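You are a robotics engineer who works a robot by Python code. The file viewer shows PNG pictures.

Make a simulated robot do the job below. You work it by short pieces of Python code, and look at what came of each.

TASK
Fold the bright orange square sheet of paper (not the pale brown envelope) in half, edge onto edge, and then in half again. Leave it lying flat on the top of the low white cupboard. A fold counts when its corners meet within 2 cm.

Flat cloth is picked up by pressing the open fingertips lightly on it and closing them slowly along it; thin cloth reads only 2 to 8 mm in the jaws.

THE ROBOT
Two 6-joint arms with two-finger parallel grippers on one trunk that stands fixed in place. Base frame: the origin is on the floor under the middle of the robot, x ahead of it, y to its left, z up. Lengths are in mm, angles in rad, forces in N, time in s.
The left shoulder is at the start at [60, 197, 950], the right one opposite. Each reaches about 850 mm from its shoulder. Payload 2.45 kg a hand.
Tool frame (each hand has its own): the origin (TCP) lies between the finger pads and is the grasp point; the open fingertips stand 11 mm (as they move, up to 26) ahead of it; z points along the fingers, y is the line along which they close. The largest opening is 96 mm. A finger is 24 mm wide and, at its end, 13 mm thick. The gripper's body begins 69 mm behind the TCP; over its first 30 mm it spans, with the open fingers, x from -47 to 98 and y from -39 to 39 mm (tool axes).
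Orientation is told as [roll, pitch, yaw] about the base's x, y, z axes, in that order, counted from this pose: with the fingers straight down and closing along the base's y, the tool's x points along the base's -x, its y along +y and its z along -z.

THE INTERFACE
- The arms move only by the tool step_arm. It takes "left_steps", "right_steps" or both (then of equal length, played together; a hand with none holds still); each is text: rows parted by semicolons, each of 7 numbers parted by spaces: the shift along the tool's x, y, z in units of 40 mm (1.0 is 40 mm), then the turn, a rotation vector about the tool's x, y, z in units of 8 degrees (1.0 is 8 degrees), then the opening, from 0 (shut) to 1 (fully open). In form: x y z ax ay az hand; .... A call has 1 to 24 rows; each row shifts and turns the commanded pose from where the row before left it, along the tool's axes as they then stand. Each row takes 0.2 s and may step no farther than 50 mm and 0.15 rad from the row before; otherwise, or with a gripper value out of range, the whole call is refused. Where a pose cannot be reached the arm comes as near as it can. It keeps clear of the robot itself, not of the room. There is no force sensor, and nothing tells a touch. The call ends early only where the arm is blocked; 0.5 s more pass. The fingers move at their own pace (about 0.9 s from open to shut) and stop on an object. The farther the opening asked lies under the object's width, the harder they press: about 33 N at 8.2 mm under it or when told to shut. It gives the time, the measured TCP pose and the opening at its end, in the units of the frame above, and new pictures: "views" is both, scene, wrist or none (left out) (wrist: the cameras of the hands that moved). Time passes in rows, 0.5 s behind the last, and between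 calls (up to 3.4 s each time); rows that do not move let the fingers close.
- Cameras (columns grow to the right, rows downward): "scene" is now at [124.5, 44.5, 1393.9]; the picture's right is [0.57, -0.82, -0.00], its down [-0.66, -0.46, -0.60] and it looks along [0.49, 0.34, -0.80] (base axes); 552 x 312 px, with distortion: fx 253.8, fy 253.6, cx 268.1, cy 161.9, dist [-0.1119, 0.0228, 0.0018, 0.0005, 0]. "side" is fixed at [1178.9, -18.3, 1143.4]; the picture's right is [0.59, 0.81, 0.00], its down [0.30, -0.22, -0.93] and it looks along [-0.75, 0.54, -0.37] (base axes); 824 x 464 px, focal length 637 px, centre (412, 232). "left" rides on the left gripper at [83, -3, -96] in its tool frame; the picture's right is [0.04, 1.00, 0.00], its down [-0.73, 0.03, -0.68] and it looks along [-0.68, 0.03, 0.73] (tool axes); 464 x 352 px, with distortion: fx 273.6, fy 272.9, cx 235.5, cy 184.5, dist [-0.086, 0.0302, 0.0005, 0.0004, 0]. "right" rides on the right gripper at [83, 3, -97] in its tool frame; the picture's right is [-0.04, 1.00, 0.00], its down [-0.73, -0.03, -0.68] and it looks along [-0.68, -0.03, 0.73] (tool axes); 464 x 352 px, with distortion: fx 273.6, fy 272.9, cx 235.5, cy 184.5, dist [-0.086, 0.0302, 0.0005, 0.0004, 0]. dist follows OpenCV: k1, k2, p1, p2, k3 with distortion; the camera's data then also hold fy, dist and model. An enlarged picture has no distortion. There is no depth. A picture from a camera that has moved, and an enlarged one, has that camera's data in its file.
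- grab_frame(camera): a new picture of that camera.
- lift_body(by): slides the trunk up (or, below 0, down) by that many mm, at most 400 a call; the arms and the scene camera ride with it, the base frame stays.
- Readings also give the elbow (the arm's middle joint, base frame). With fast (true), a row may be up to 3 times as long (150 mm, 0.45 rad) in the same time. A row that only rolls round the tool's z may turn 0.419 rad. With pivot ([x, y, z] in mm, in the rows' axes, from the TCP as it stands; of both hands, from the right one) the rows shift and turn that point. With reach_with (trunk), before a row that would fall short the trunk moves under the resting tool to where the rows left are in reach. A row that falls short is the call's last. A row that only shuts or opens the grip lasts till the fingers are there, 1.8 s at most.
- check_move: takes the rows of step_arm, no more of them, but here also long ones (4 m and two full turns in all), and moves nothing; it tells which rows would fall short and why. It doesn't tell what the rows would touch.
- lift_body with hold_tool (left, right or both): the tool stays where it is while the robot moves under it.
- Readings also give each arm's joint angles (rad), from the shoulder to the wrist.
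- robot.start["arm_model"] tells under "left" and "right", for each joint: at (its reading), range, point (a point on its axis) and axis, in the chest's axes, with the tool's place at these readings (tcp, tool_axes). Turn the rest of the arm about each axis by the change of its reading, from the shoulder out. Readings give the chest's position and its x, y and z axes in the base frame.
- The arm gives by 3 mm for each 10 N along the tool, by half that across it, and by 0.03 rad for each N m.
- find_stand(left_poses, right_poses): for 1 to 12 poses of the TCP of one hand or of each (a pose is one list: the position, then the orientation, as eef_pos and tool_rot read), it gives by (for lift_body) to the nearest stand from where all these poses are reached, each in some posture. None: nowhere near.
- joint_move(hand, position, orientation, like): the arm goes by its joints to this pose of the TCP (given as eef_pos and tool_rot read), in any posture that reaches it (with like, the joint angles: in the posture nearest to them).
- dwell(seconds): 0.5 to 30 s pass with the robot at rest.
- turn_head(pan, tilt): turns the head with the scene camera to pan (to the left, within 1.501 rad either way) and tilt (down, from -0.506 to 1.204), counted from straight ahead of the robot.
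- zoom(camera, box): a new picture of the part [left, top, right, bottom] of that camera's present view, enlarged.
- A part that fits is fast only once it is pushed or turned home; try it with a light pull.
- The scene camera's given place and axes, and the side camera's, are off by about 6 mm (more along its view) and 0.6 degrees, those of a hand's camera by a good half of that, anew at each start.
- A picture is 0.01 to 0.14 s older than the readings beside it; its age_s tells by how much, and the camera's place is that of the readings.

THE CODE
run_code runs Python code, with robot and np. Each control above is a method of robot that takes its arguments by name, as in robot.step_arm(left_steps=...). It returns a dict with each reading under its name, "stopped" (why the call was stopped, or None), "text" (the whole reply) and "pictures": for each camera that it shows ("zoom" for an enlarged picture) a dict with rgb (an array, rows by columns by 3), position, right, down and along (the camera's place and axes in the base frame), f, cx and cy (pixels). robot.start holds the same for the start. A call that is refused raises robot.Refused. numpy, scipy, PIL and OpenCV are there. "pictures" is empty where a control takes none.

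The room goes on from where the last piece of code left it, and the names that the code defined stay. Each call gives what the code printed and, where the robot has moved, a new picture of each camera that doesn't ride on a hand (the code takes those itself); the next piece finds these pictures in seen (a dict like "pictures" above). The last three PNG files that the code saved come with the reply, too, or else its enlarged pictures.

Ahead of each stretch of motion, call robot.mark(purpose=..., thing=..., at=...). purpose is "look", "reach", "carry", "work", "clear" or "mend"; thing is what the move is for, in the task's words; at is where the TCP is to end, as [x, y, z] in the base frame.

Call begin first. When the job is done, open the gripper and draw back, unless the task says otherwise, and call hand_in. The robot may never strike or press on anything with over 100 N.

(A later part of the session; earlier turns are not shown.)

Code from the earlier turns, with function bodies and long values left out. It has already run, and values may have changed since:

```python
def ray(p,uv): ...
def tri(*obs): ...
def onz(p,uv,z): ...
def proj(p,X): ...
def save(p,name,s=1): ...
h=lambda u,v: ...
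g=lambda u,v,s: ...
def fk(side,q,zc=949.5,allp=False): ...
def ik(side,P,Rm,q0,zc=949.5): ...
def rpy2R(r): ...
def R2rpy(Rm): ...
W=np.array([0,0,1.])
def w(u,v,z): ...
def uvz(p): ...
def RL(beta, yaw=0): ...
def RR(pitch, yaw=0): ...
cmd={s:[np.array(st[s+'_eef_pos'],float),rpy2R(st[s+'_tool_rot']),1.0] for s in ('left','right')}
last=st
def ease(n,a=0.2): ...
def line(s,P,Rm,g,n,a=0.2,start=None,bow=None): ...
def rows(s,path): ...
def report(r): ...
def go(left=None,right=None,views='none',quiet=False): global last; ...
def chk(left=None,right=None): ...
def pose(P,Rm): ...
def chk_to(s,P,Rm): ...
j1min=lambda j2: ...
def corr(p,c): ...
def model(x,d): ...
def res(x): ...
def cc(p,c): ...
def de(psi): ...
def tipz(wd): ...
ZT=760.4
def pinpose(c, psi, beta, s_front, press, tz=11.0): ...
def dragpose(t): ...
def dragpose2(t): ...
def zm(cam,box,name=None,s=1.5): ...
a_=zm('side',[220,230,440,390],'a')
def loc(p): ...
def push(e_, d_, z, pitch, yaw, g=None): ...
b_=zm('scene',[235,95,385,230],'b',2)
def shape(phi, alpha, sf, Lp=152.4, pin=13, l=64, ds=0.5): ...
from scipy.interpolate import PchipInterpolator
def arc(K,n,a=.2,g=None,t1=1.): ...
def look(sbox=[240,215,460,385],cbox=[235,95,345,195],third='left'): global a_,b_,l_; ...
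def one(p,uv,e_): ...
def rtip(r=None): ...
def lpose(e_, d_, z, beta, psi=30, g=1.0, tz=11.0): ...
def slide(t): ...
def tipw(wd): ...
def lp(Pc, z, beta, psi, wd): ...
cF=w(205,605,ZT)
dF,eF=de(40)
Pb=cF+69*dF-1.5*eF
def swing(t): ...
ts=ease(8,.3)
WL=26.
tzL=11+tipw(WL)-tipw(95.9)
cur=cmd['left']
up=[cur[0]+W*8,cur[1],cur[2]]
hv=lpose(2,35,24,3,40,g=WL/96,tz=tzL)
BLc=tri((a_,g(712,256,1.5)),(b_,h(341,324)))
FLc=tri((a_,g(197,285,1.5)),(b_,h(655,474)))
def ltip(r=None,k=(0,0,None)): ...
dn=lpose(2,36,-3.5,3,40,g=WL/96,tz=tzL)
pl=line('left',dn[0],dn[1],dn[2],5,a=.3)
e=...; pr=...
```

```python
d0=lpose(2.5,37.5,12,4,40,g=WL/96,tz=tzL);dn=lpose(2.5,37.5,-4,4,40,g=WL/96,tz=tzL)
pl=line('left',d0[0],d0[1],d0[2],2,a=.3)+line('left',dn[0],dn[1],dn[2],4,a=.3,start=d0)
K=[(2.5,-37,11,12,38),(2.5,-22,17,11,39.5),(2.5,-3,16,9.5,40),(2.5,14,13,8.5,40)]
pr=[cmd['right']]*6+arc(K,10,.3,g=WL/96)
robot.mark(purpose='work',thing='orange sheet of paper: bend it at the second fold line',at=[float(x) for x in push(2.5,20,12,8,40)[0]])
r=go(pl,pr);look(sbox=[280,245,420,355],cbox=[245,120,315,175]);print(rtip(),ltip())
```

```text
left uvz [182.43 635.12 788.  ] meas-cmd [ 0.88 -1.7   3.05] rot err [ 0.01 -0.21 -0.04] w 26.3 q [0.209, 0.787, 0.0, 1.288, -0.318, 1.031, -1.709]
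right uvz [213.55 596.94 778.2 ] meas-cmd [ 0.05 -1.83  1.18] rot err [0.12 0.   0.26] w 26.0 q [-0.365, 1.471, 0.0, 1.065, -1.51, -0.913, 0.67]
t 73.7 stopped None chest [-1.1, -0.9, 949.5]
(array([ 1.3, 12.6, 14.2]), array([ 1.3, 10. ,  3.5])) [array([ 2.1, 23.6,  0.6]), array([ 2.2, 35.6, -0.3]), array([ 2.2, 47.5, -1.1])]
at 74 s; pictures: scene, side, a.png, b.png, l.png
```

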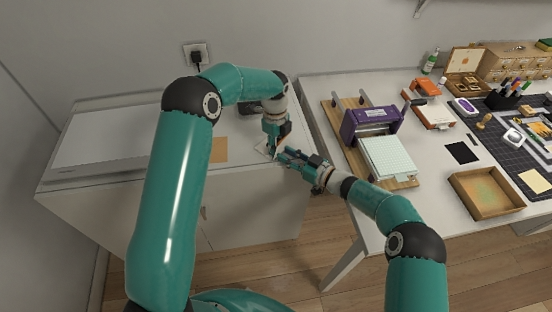

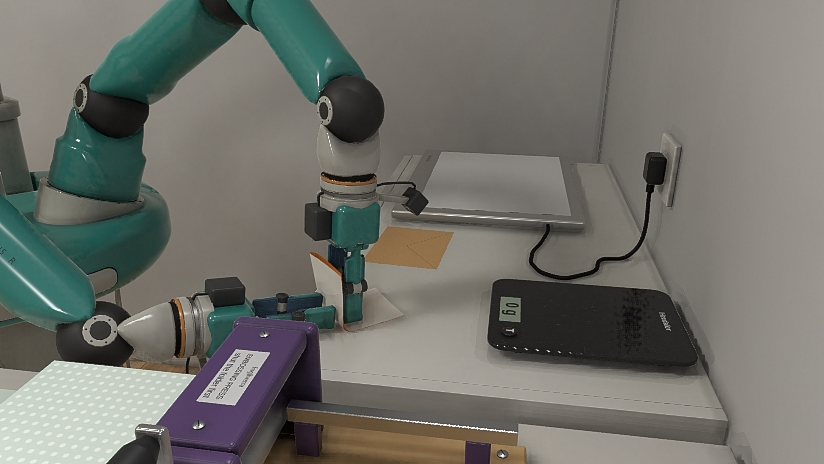

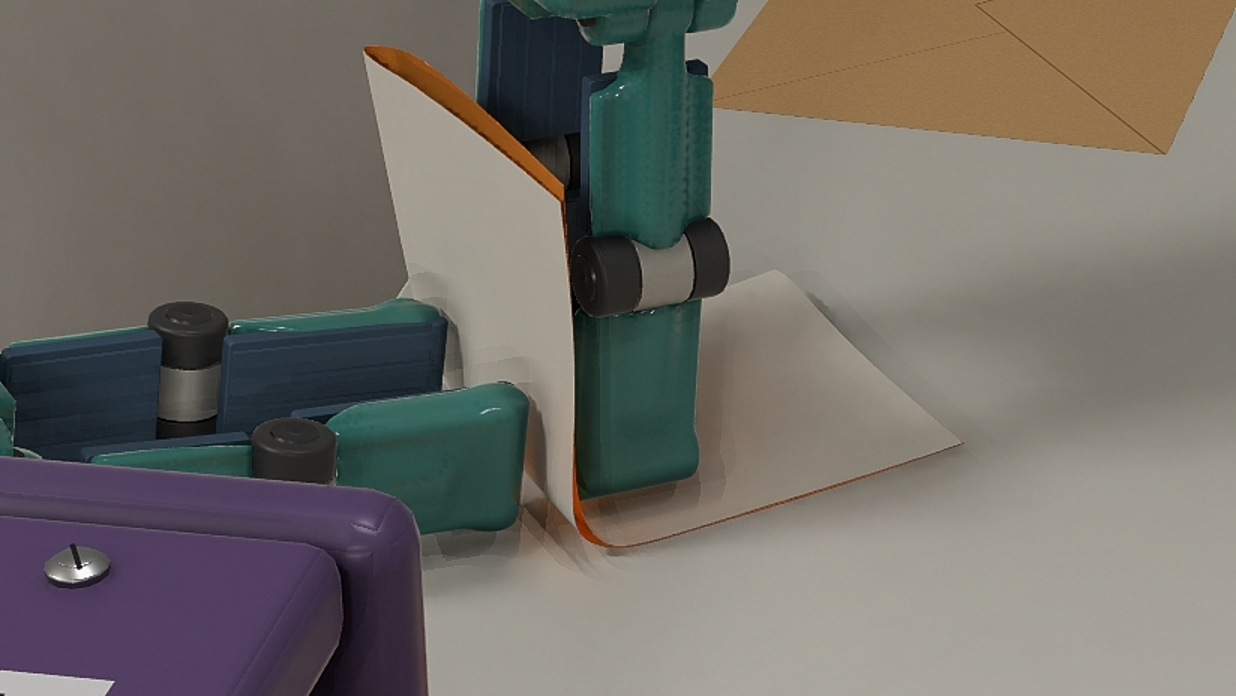

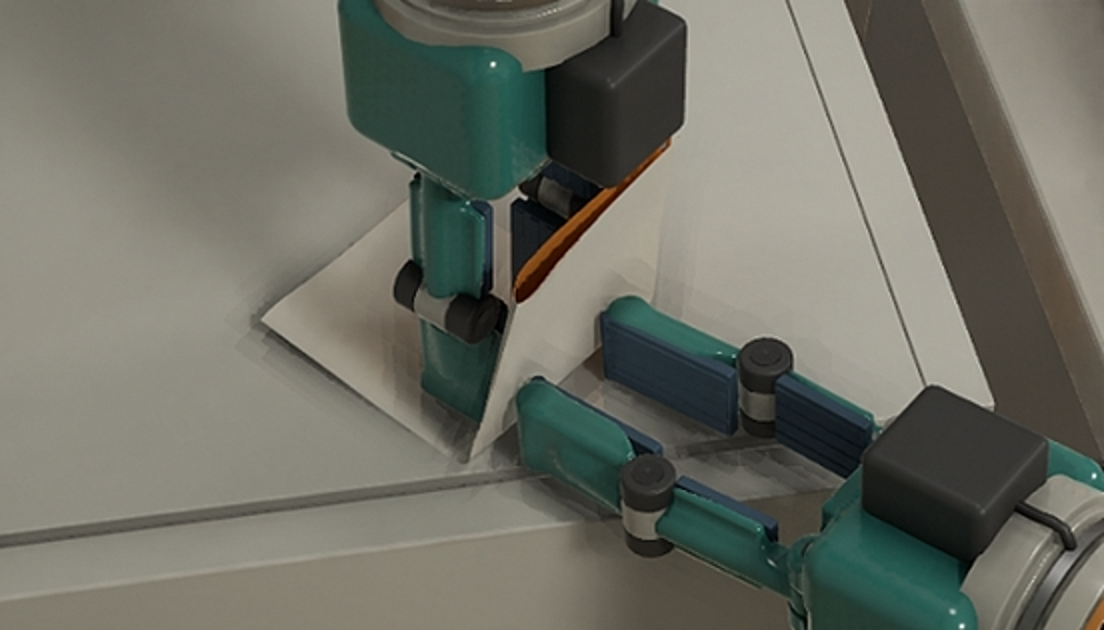

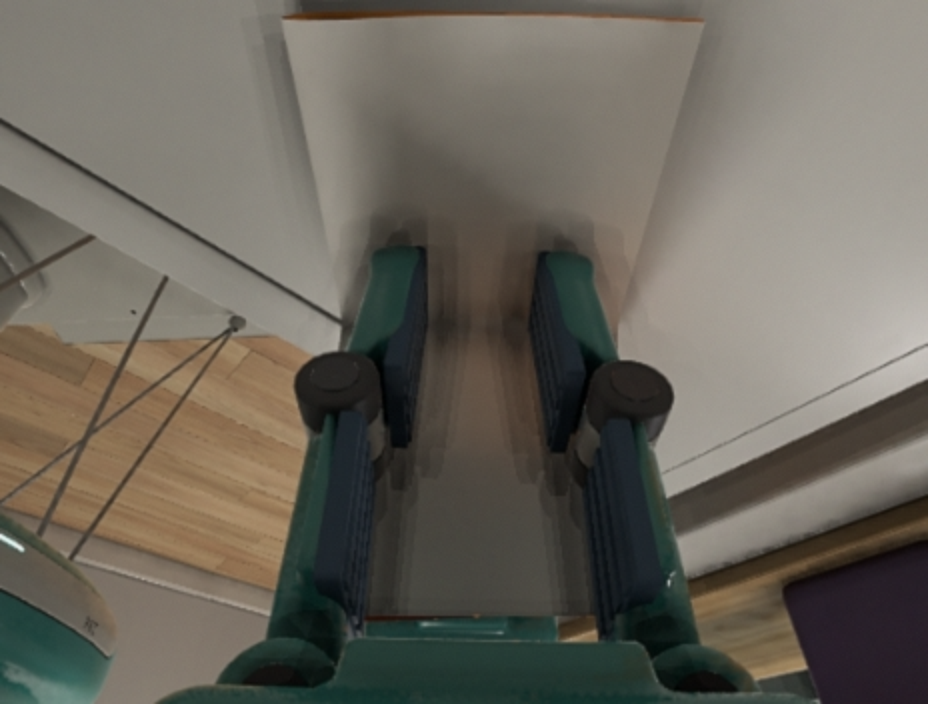

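```python
pts=np.array([one(a_,g(u_,v_,1.5),39.5) for u_,v_ in [(964,443),(800,496),(650,541),(610,547),(588,540),(575,520),(573,470),(573,350),(562,203)]]);print(pts,np.cumsum(np.linalg.norm(np.diff(pts,axis=0),axis=1)))
for nm,o in [('top L',[(a_,g(364,48,1.5)),(b_,h(517,302))]),('top R',[(a_,g(562,203,1.5)),(b_,h(671,148))]),('bot L',[(l_,h(282,19)),(b_,h(261,320))]),('bot R',[(a_,g(964,443,1.5)),(l_,h(704,21))])]:
    t_=tri(*o);print(nm,loc(t_[0]),t_[1])
print('R tip end',one(a_,g(528,405,1.5),21),one(a_,g(520,510,1.5),21),'L face',one(a_,g(578,480,1.5),21),one(a_,g(578,400,1.5),21))
e=push(3,20.5,11.8,8,40,g=WL/96)
r=go(right=line('right',e[0],e[1],e[2],4,a=.3));look(sbox=[295,245,405,345],cbox=[245,120,315,175]);print(rtip(),ltip())
```

```text
[[39.5 98.3  3.2]
 [39.5 62.7  1.8]
 [39.5 31.5  1.4]
 [39.5 23.4  2.5]
 [39.5 19.1  5.3]
 [39.5 16.7 10.1]
 [39.5 16.6 20.4]
 [39.5 17.5 44.5]
 [39.5 16.5 73.7]] [ 35.63  66.83  75.    80.14  85.5   95.8  119.92 149.14]
top L [-34.2  10.   77.1] [0.0, 0.0]
top R [38.5 16.1 72.8] [0.9, 0.9]
bot L [-36.8  97.8   5.8] [0.4, 0.4]
bot R [39.2 99.   2.8] [0.5, 0.5]
R tip end [21.  16.4 25.1] [21.  13.9  3.8] L face [21.  25.8  6.7] [21.  26.5 23.4]
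left uvz [182.43 635.12 788.  ] meas-cmd [ 0.88 -1.7   3.05] rot err [ 0.01 -0.21 -0.04] w 26.3 q [0.209, 0.787, 0.0, 1.288, -0.318, 1.031, -1.709]
right uvz [208.6 602.6 777.5] meas-cmd [-1.12 -1.45  1.89] rot err [-0.2  -0.31  0.09] w 26.0 q [-0.374, 1.489, 0.0, 1.03, -1.515, -0.906, 0.689]
t 74.8 stopped None chest [-1.1, -0.9, 949.5]
(array([ 1.2, 20.1, 13.5]), array([ 1.2, 17.5,  2.8])) [array([ 2.1, 23.6,  0.6]), array([ 2.2, 35.6, -0.3]), array([ 2.2, 47.5, -1.1])]
at 75 s; pictures: scene, side, a.png, b.png, l.png
```

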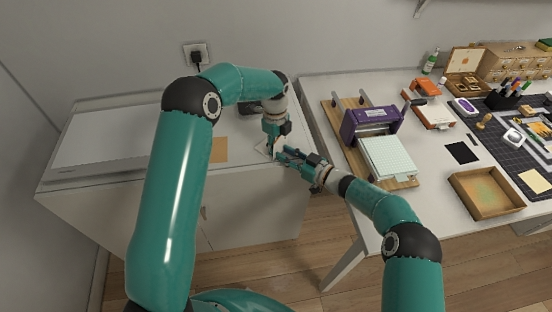

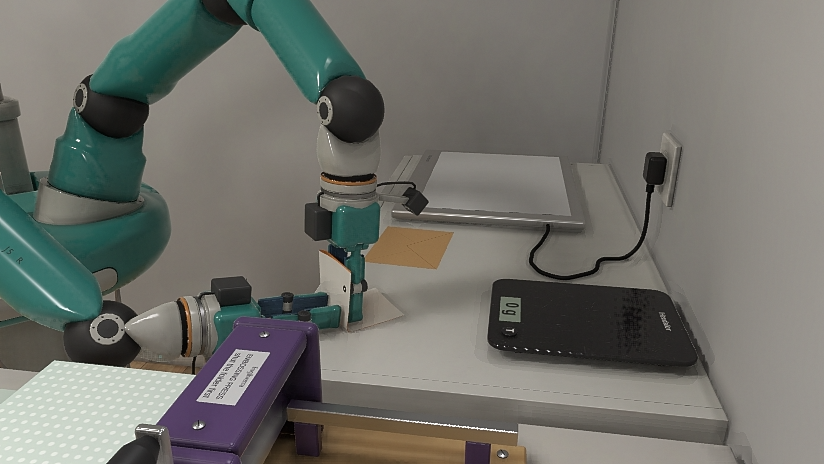

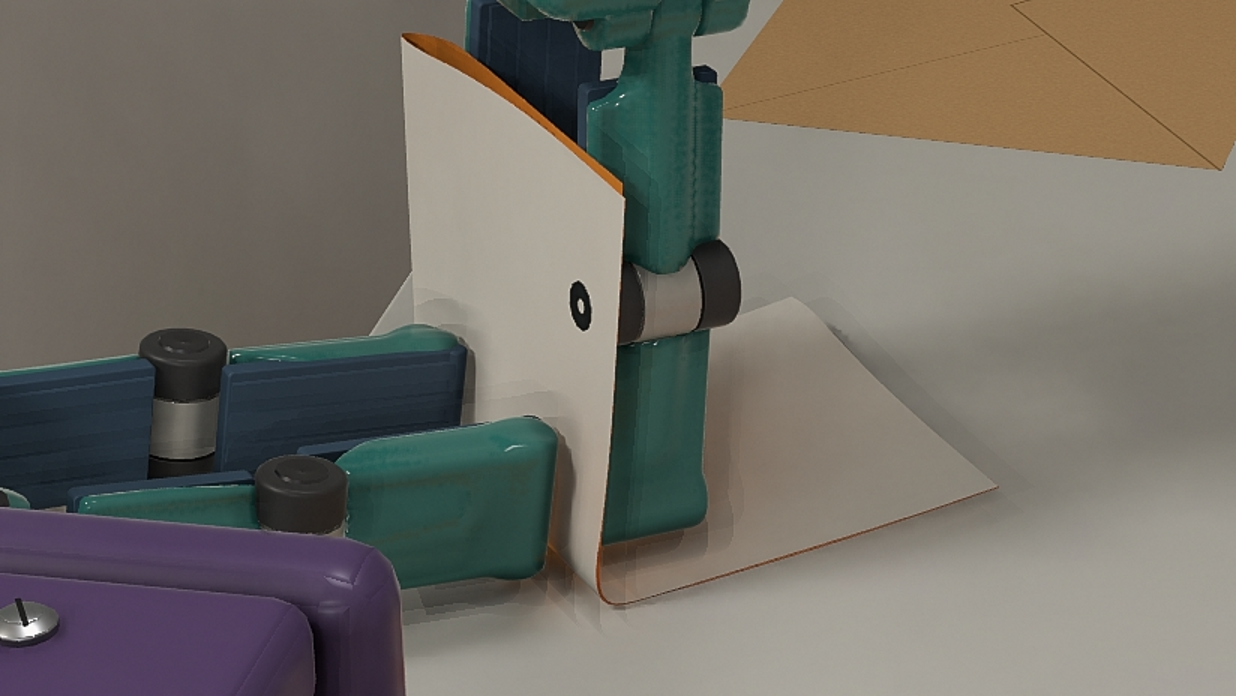

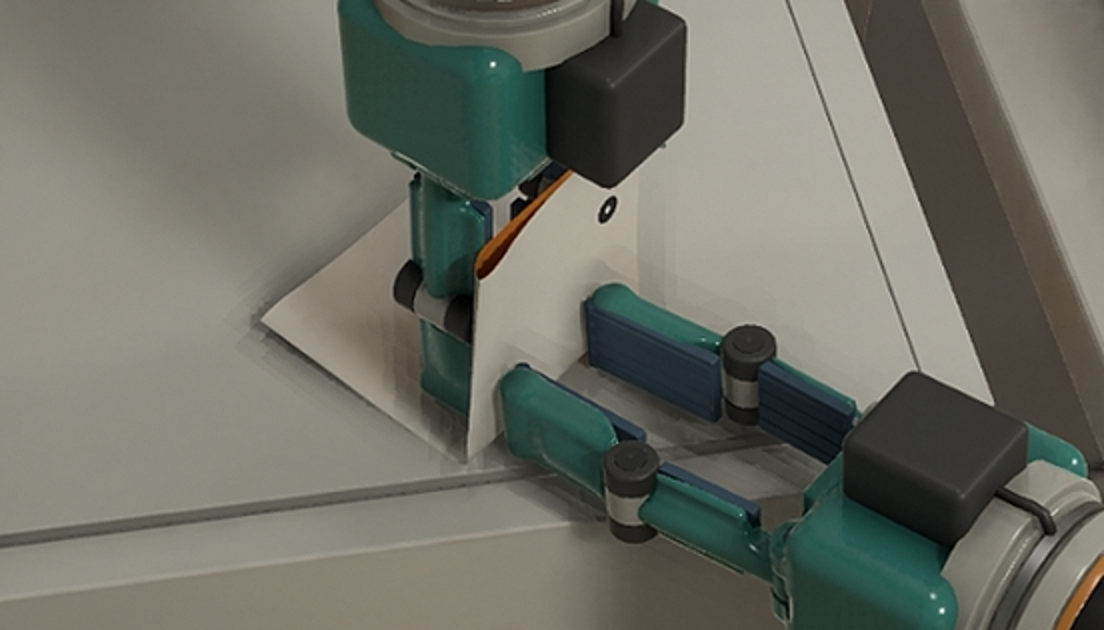

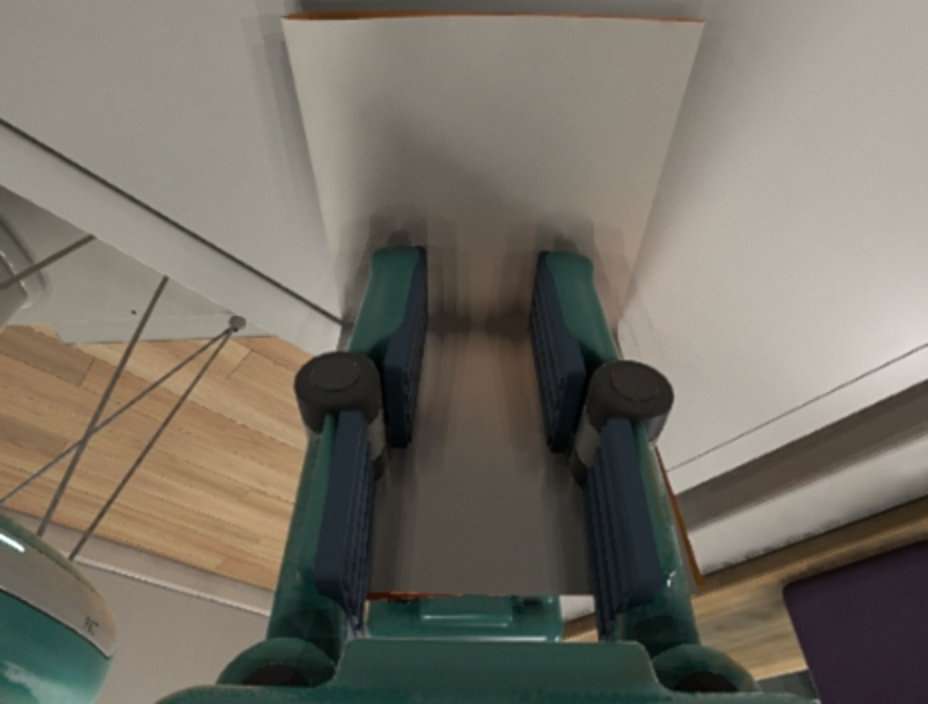

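```python
e=push(2.5,3,29,13,40,g=WL/96)
pr=line('right',e[0],e[1],e[2],5,a=.3,bow=-dF*3)
cur=cmd['left'];up=[cur[0]+W*9+dF*1,cur[1],cur[2]]
Pc=cF+1.5*eF+93*dF
h1=lp(Pc,11,30,40.5,WL);h2=lp(Pc,-3.5,30,40.5,WL)
pl=[cur]*5+[[cur[0]+W*5,cur[1],cur[2]],up]+line('left',h1[0],h1[1],h1[2],9,a=.3,start=up,bow=W*6)+line('left',h2[0],h2[1],h2[2],4,a=.3,start=h1)
chk(pl,pr+[pr[-1]]*(len(pl)-5))
robot.mark(purpose='reach',thing='back end of the folded orange sheet',at=[float(x) for x in h2[0]])
r=go(pl,pr);look(sbox=[280,240,430,355],cbox=[240,115,315,175]);print(rtip(),ltip())
```

```text
every row is in reach
left uvz [142.2 679.6 789.8] meas-cmd [-1.25 -1.03  3.61] rot err [ 0.1   0.02 -0.07] w 26.3 q [0.461, 1.025, 0.0, 0.712, 0.136, 1.517, -2.121]
right uvz [219.2  589.59 795.9 ] meas-cmd [-1.13 -1.03  0.99] rot err [-0.08  0.1   0.01] w 26.0 q [-0.375, 1.372, 0.0, 1.15, -1.576, -0.843, 0.731]
t 79.2 stopped None chest [-1.2, -1.0, 949.7]
(array([ 1. ,  2.9, 30. ]), array([ 0.9, -0.5, 19.5])) [array([ 0. , 73.2, 11.2]), array([-0. , 83.6,  5.2]), array([-0.1, 94. , -0.8])]
at 79 s; pictures: scene, side, a.png, b.png, l.png
```

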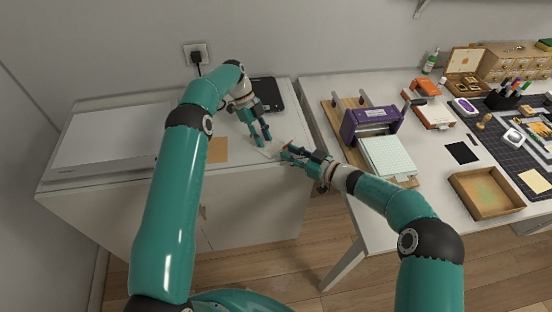

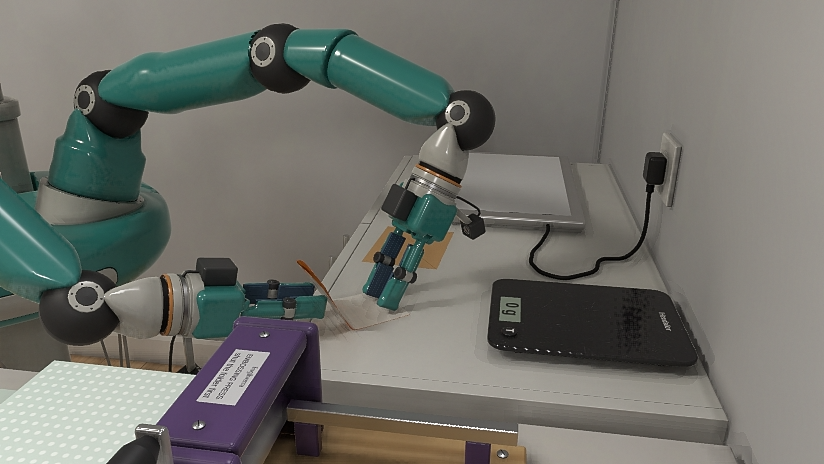

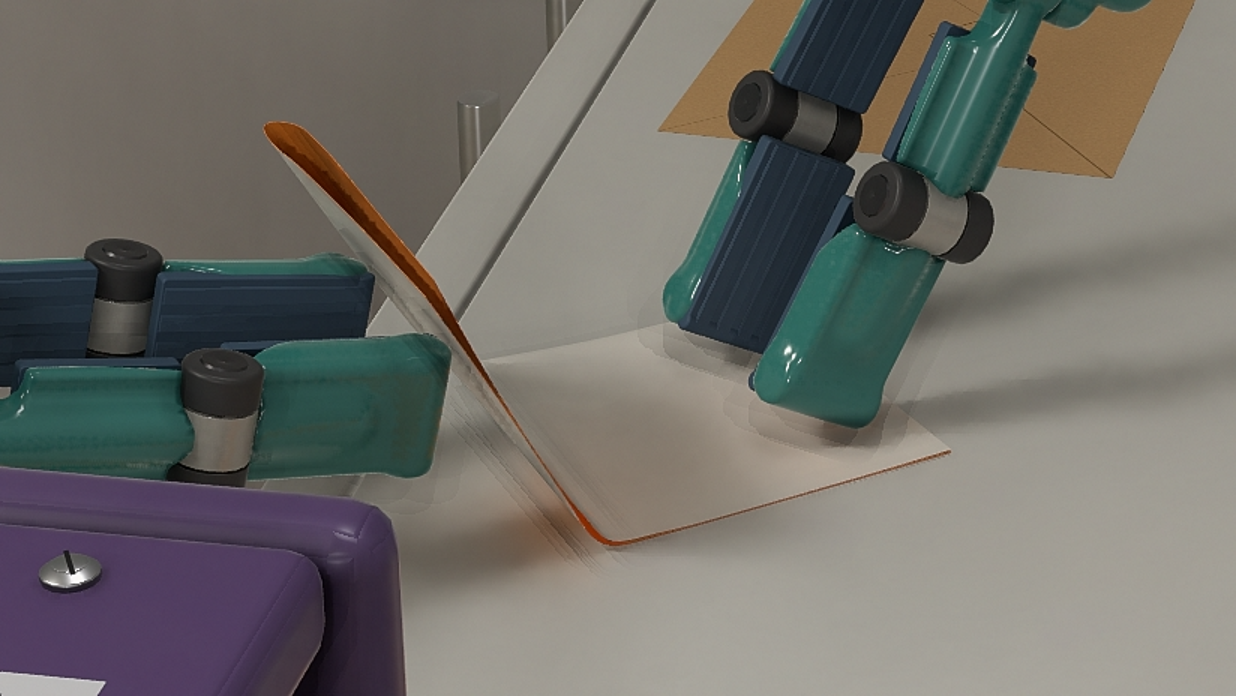

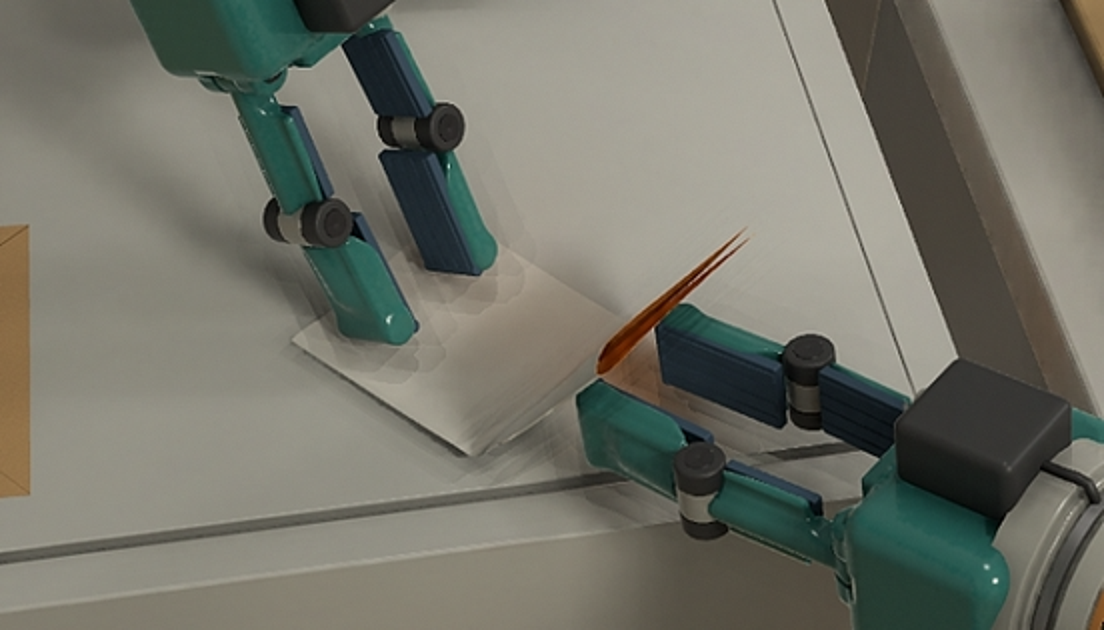

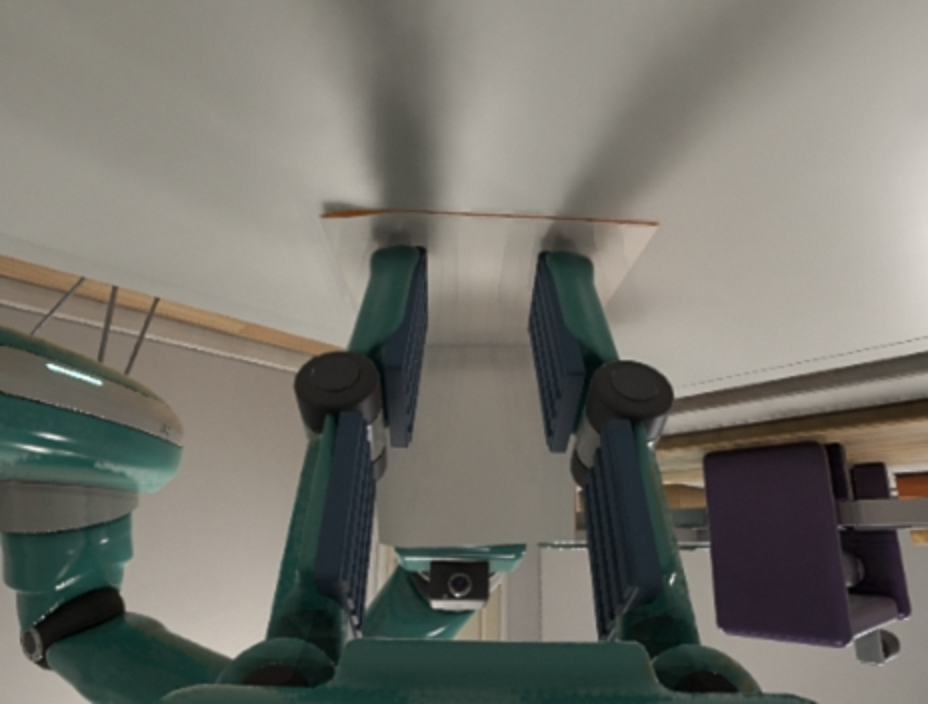

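```python
for nm,o in [('top L',[(a_,g(265,127,1.5)),(b_,h(599,374))]),('bot L',[(l_,h(319,216)),(b_,h(292,341))]),('bot R',[(a_,g(952,452,1.5)),(l_,h(660,223))]),('top R',[(l_,h(576,543)),(b_,h(748,232))])]:
    t_=tri(*o);print(nm,loc(t_[0]),t_[1])
print('hinge R',loc(onz(a_,g(607,546,1.5),ZT+1.5)),'hinge L',loc(onz(b_,h(474,455),ZT+3)))
```

```text
top L [-32.7  -7.9  70.6] [0.1, 0.1]
bot L [-37.2 105.8   3.2] [0.6, 0.6]
bot R [ 40.1 105.8   1.8] [0.0, 0.0]
top R [41.1 -6.3 70. ] [2.3, 2.3]
hinge R [38.  29.8  1.5] hinge L [-35.7  33.5   3. ]
at 79 s; pictures: none, as the robot has not moved
```

```python
Kh=np.array([(-27.5,29),(-16.5,36),(-3.5,38.5),(8.8,37),(16.5,34.5),(22.2,30),(26,25.5)])
sl=np.r_[0,np.cumsum(np.linalg.norm(np.diff(Kh,axis=0),axis=1))];fh=PchipInterpolator(sl/sl[-1],Kh)
ts=ease(11,.25)
pr=[push(2.5,fh(t)[0]+30.5-20*t,fh(t)[1],13,40,g=WL/96) for t in ts]
pl=[lp(Pc-dF*20*t,-3.0,30+10*t,40.5,WL) for t in ts]
chk(pl,pr)
robot.mark(purpose='work',thing='orange sheet of paper: second fold',at=[float(x) for x in pr[-1][0]])
r=go(pl,pr);look(sbox=[280,240,430,355],cbox=[240,115,315,175]);print(rtip(),ltip())
```

```text
every row is in reach
left uvz [152.66 669.56 789.7 ] meas-cmd [-0.66  0.77  4.2 ] rot err [-0.11 -0.04 -0.07] w 26.3 q [0.496, 1.122, 0.0, 0.564, 0.281, 1.667, -2.138]
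right uvz [196.65 615.82 793.8 ] meas-cmd [-2.15 -0.46  2.39] rot err [-0.08  0.1   0.01] w 26.0 q [-0.424, 1.454, 0.0, 1.0, -1.599, -0.815, 0.824]
t 81.7 stopped None chest [-1.3, -0.9, 949.5]
(array([ 0.5, 37.5, 27.9]), array([ 0.5, 34.1, 17.4])) [array([ 1.6, 55.9, 15.7]), array([ 1.5, 65.1,  7.9]), array([ 1.4, 74.3,  0.2])]
at 82 s; pictures: scene, side, a.png, b.png, l.png
```

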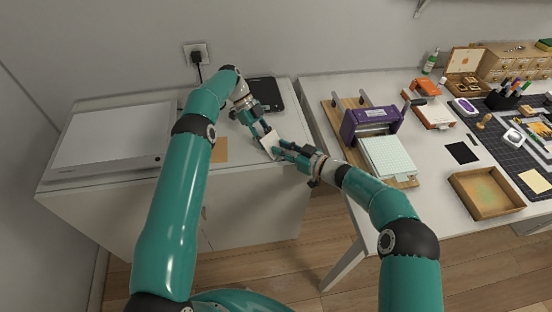

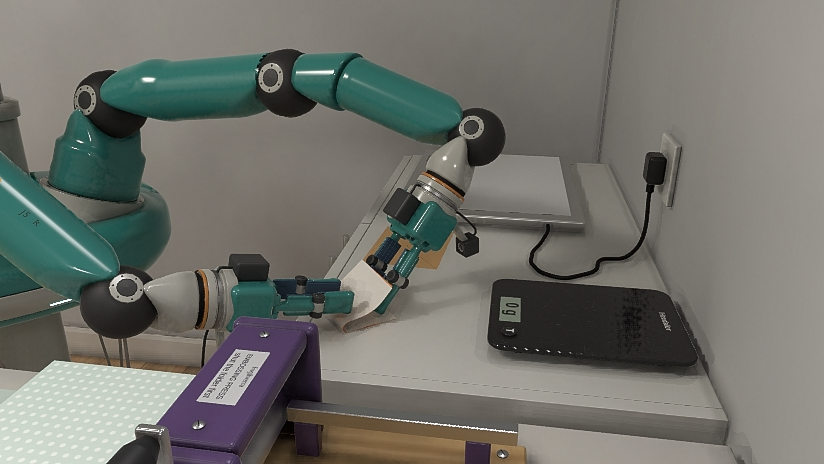

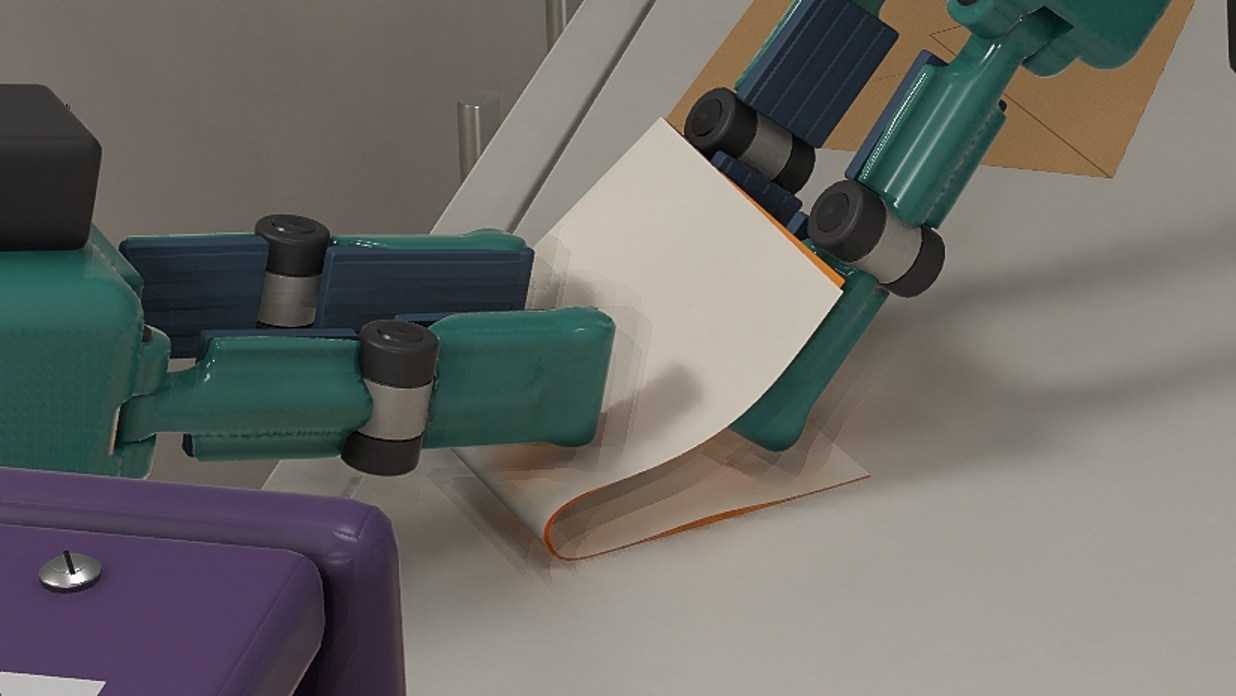

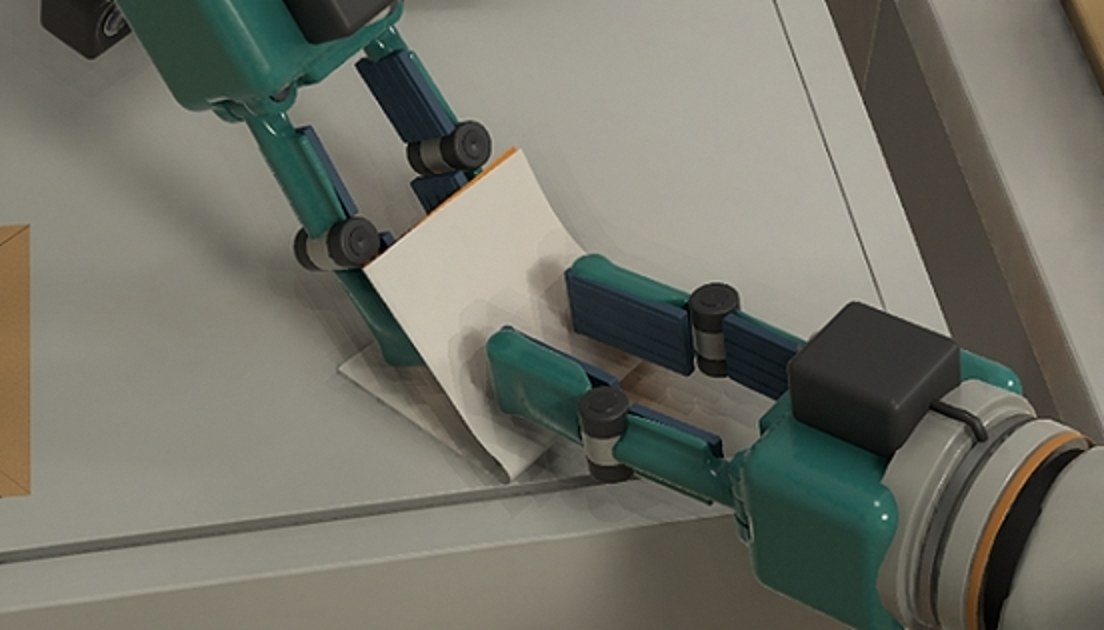

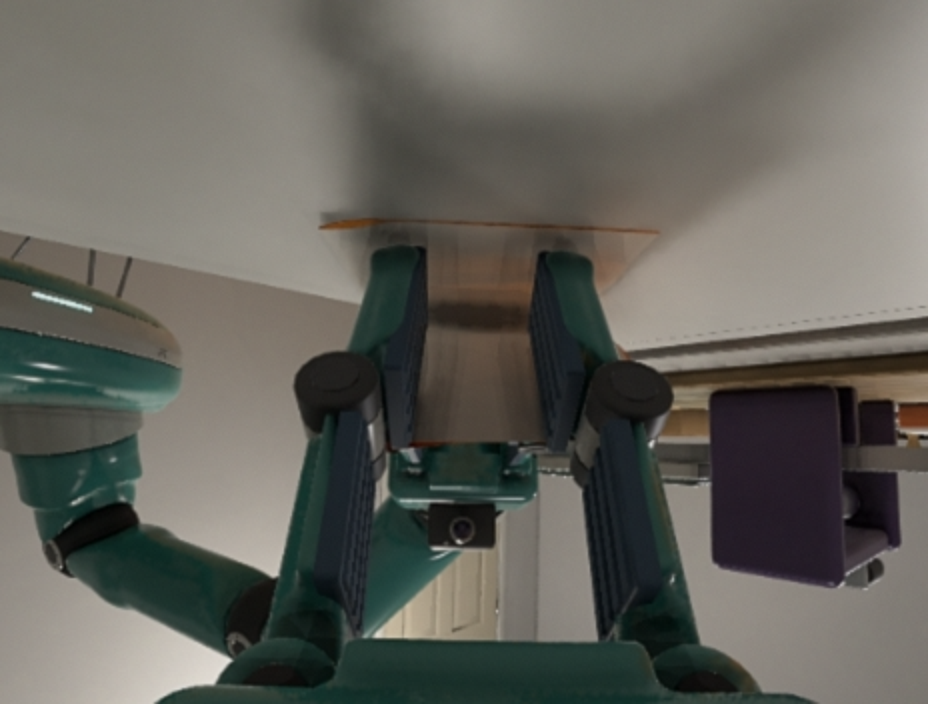

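```python
pts=np.array([one(a_,g(u_,v_,1.5),39.5) for u_,v_ in [(870,476),(720,518),(610,552),(570,560),(552,552),(545,533),(556,511),(590,490),(680,456),(750,408),(800,350),(843,291)]]);print(pts,np.cumsum(np.linalg.norm(np.diff(pts,axis=0),axis=1)))
for nm,o in [('top L',[(a_,g(664,117,1.5)),(b_,h(364,270))]),('bot L',[(l_,h(319,228)),(b_,h(337,370))]),('bot R',[(a_,g(870,476,1.5)),(l_,h(660,232))]),('top R',[(a_,g(843,291,1.5)),(b_,h(520,150))])]:
    t_=tri(*o);print(nm,loc(t_[0]),t_[1])
print('hinge L',loc(onz(b_,h(511,482),ZT+4)))
```

```text
[[39.5 87.1  1.3]
 [39.5 53.5  1.5]
 [39.5 29.7  1. ]
 [39.5 21.2  1.7]
 [39.5 17.6  4.6]
 [39.5 16.3  9.1]
 [39.5 18.7 13.1]
 [39.5 25.9 15.6]
 [39.5 45.1 17.6]
 [39.5 60.4 23.8]
 [39.5 71.5 33.5]
 [39.5 81.2 43.8]] [ 33.6   57.41  65.93  70.56  75.24  79.91  87.53 106.83 123.34 138.08
 152.23]
top L [-33.6  79.   52.7] [0.6, 0.6]
bot L [-36.8  87.7   2.5] [0.4, 0.4]
bot R [39.8 87.5  0.9] [0.6, 0.6]
top R [41.  80.  44.5] [0.4, 0.4]
hinge L [-37.1  18.    4. ]
at 82 s; pictures: none, as the robot has not moved
```

```python
cur=cmd['left'];up=[cur[0]+W*8,cur[1],cur[2]]
back=lpose(1.5,112,20,20,40.5,g=WL/96,tz=tzL)
pl=[cur,up,up]+line('left',back[0],back[1],back[2],8,a=.3,start=up,bow=dF*4-W*4)
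pr=[push(2.5,36,z,13,40,g=WL/96) for z in (22.5,20.5,19.5,18.5,17.5,16.5,15.5,14.5)]
chk(pl,pr+[pr[-1]]*3)
robot.mark(purpose='work',thing='orange sheet of paper: press the second fold down',at=[float(x) for x in pr[-1][0]])
r=go(pl,pr);look(sbox=[295,260,425,360],cbox=[245,120,305,168]);print(rtip(),ltip())
```

```text
every row is in reach
left uvz [127.99 698.62 811.2 ] meas-cmd [ 0.04 -0.41  1.14] rot err [-0.39  0.02 -0.02] w 26.3 q [0.426, 0.969, 0.0, 0.719, -0.01, 1.484, -2.068]
right uvz [197.92 614.97 782.1 ] meas-cmd [-1.2  -0.93  1.69] rot err [-0.14  0.09  0.01] w 26.0 q [-0.417, 1.478, 0.0, 0.988, -1.593, -0.819, 0.81]
t 84.2 stopped None chest [-0.7, -0.7, 949.5]
(array([ 1. , 36.1, 16.2]), array([ 0.9, 32.6,  5.7])) [array([  1.3, 100.3,  28.7]), array([  1.1, 111.5,  24.6]), array([  1. , 122.8,  20.4])]
at 84 s; pictures: scene, side, a.png, b.png, l.png
```

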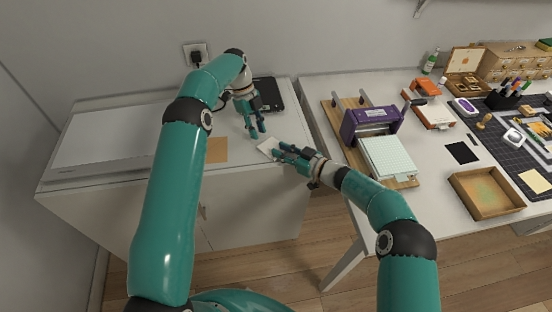

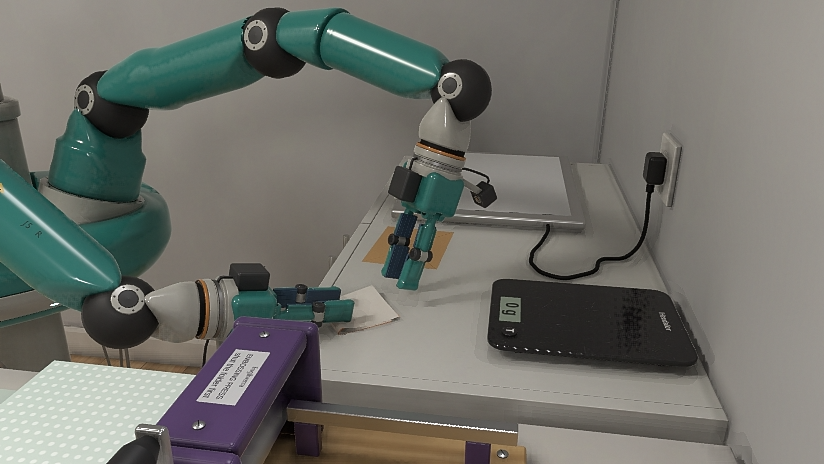

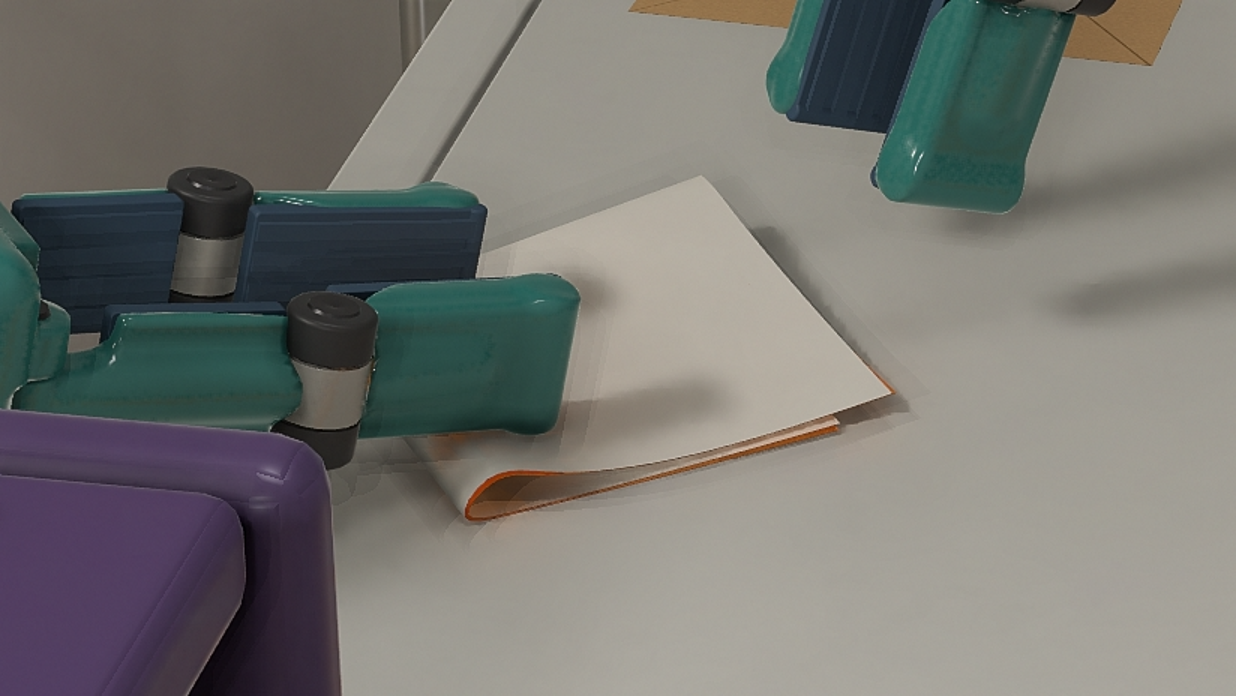

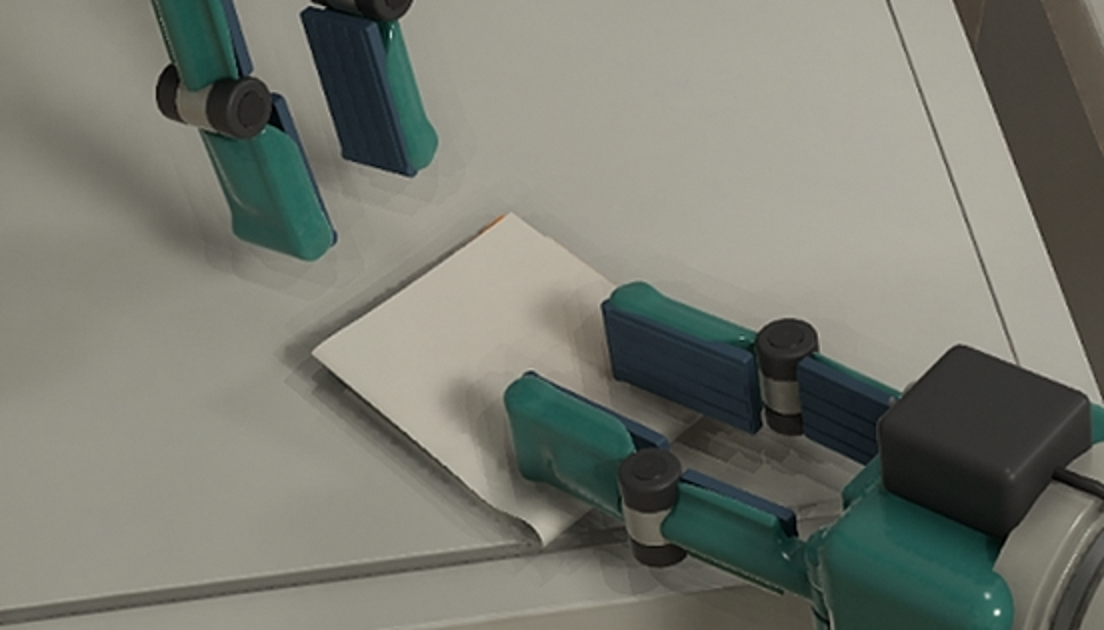

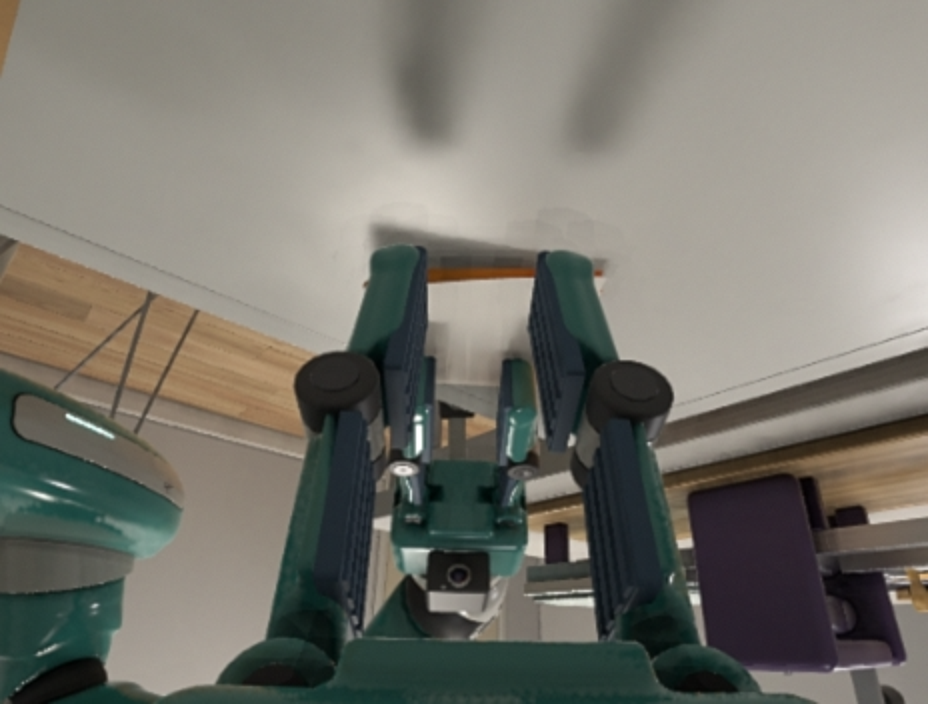

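```python
for nm,o in [('top L',[(a_,g(702,176,1.5)),(b_,h(312,354))]),('top R',[(a_,g(893,393,1.5)),(b_,h(513,213))])]:
    t_=tri(*o);print(nm,loc(t_[0]),t_[1])
print('bot R',loc(onz(a_,g(840,430,1.5),ZT+1.0)),one(a_,g(840,430,1.5),39),'hinge L',loc(onz(b_,h(543,546),ZT+3)))
pts=np.array([one(a_,g(u_,v_,1.5),39.5) for u_,v_ in [(840,430),(650,478),(500,517),(475,521),(465,512),(472,492),(495,474),(530,470),(580,473),(680,457),(780,430),(893,393)]]);print(pts,np.cumsum(np.linalg.norm(np.diff(pts,axis=0),axis=1)))
```

```text
top L [-34.   91.9  13. ] [0.5, 0.5]
top R [41.4 89.6  4.2] [0.4, 0.4]
bot R [42.7 78.7  1. ] [39.  80.8 -1.4] hinge L [-37.3  14.9   3. ]
[[39.5 80.5 -1.1]
 [39.5 43.9  0.2]
 [39.5 16.1  0.9]
 [39.5 11.6  1.5]
 [39.5  9.9  3.8]
 [39.5 11.3  7.1]
 [39.5 15.5  9.3]
 [39.5 21.8  8.2]
 [39.5 30.9  4.9]
 [39.5 49.6  2.6]
 [39.5 68.8  2.3]
 [39.5 91.1  3.2]] [ 36.62  64.43  68.97  71.83  75.42  80.16  86.55  96.23 115.07 134.28
 156.59]
at 84 s; pictures: none, as the robot has not moved
```

```python
e=push(2,28,19.5,13,39.5,g=WL/96)
robot.mark(purpose='work',thing='orange sheet of paper: line up the edges of the second fold',at=[float(x) for x in e[0]])
r=go(right=line('right',e[0],e[1],e[2],5,a=.3,bow=W*1.5));look(sbox=[295,260,425,360],cbox=[245,120,305,168]);print(rtip())
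```

```text
left uvz [127.99 698.62 811.  ] meas-cmd [ 0.04 -0.41  0.94] rot err [-0.39  0.02 -0.02] w 26.3 q [0.426, 0.969, 0.0, 0.719, -0.01, 1.484, -2.068]
right uvz [203.29 609.03 786.5 ] meas-cmd [-0.43 -0.28  1.09] rot err [-0.09  0.21  0.1 ] w 26.0 q [-0.41, 1.443, 0.0, 1.047, -1.567, -0.817, 0.77]
t 85.4 stopped None chest [-0.8, -0.7, 949.5]
(array([ 1.4, 28.1, 20.6]), array([ 1.4, 24.6, 10.1]))
at 85 s; pictures: scene, side, a.png, b.png, l.png
```

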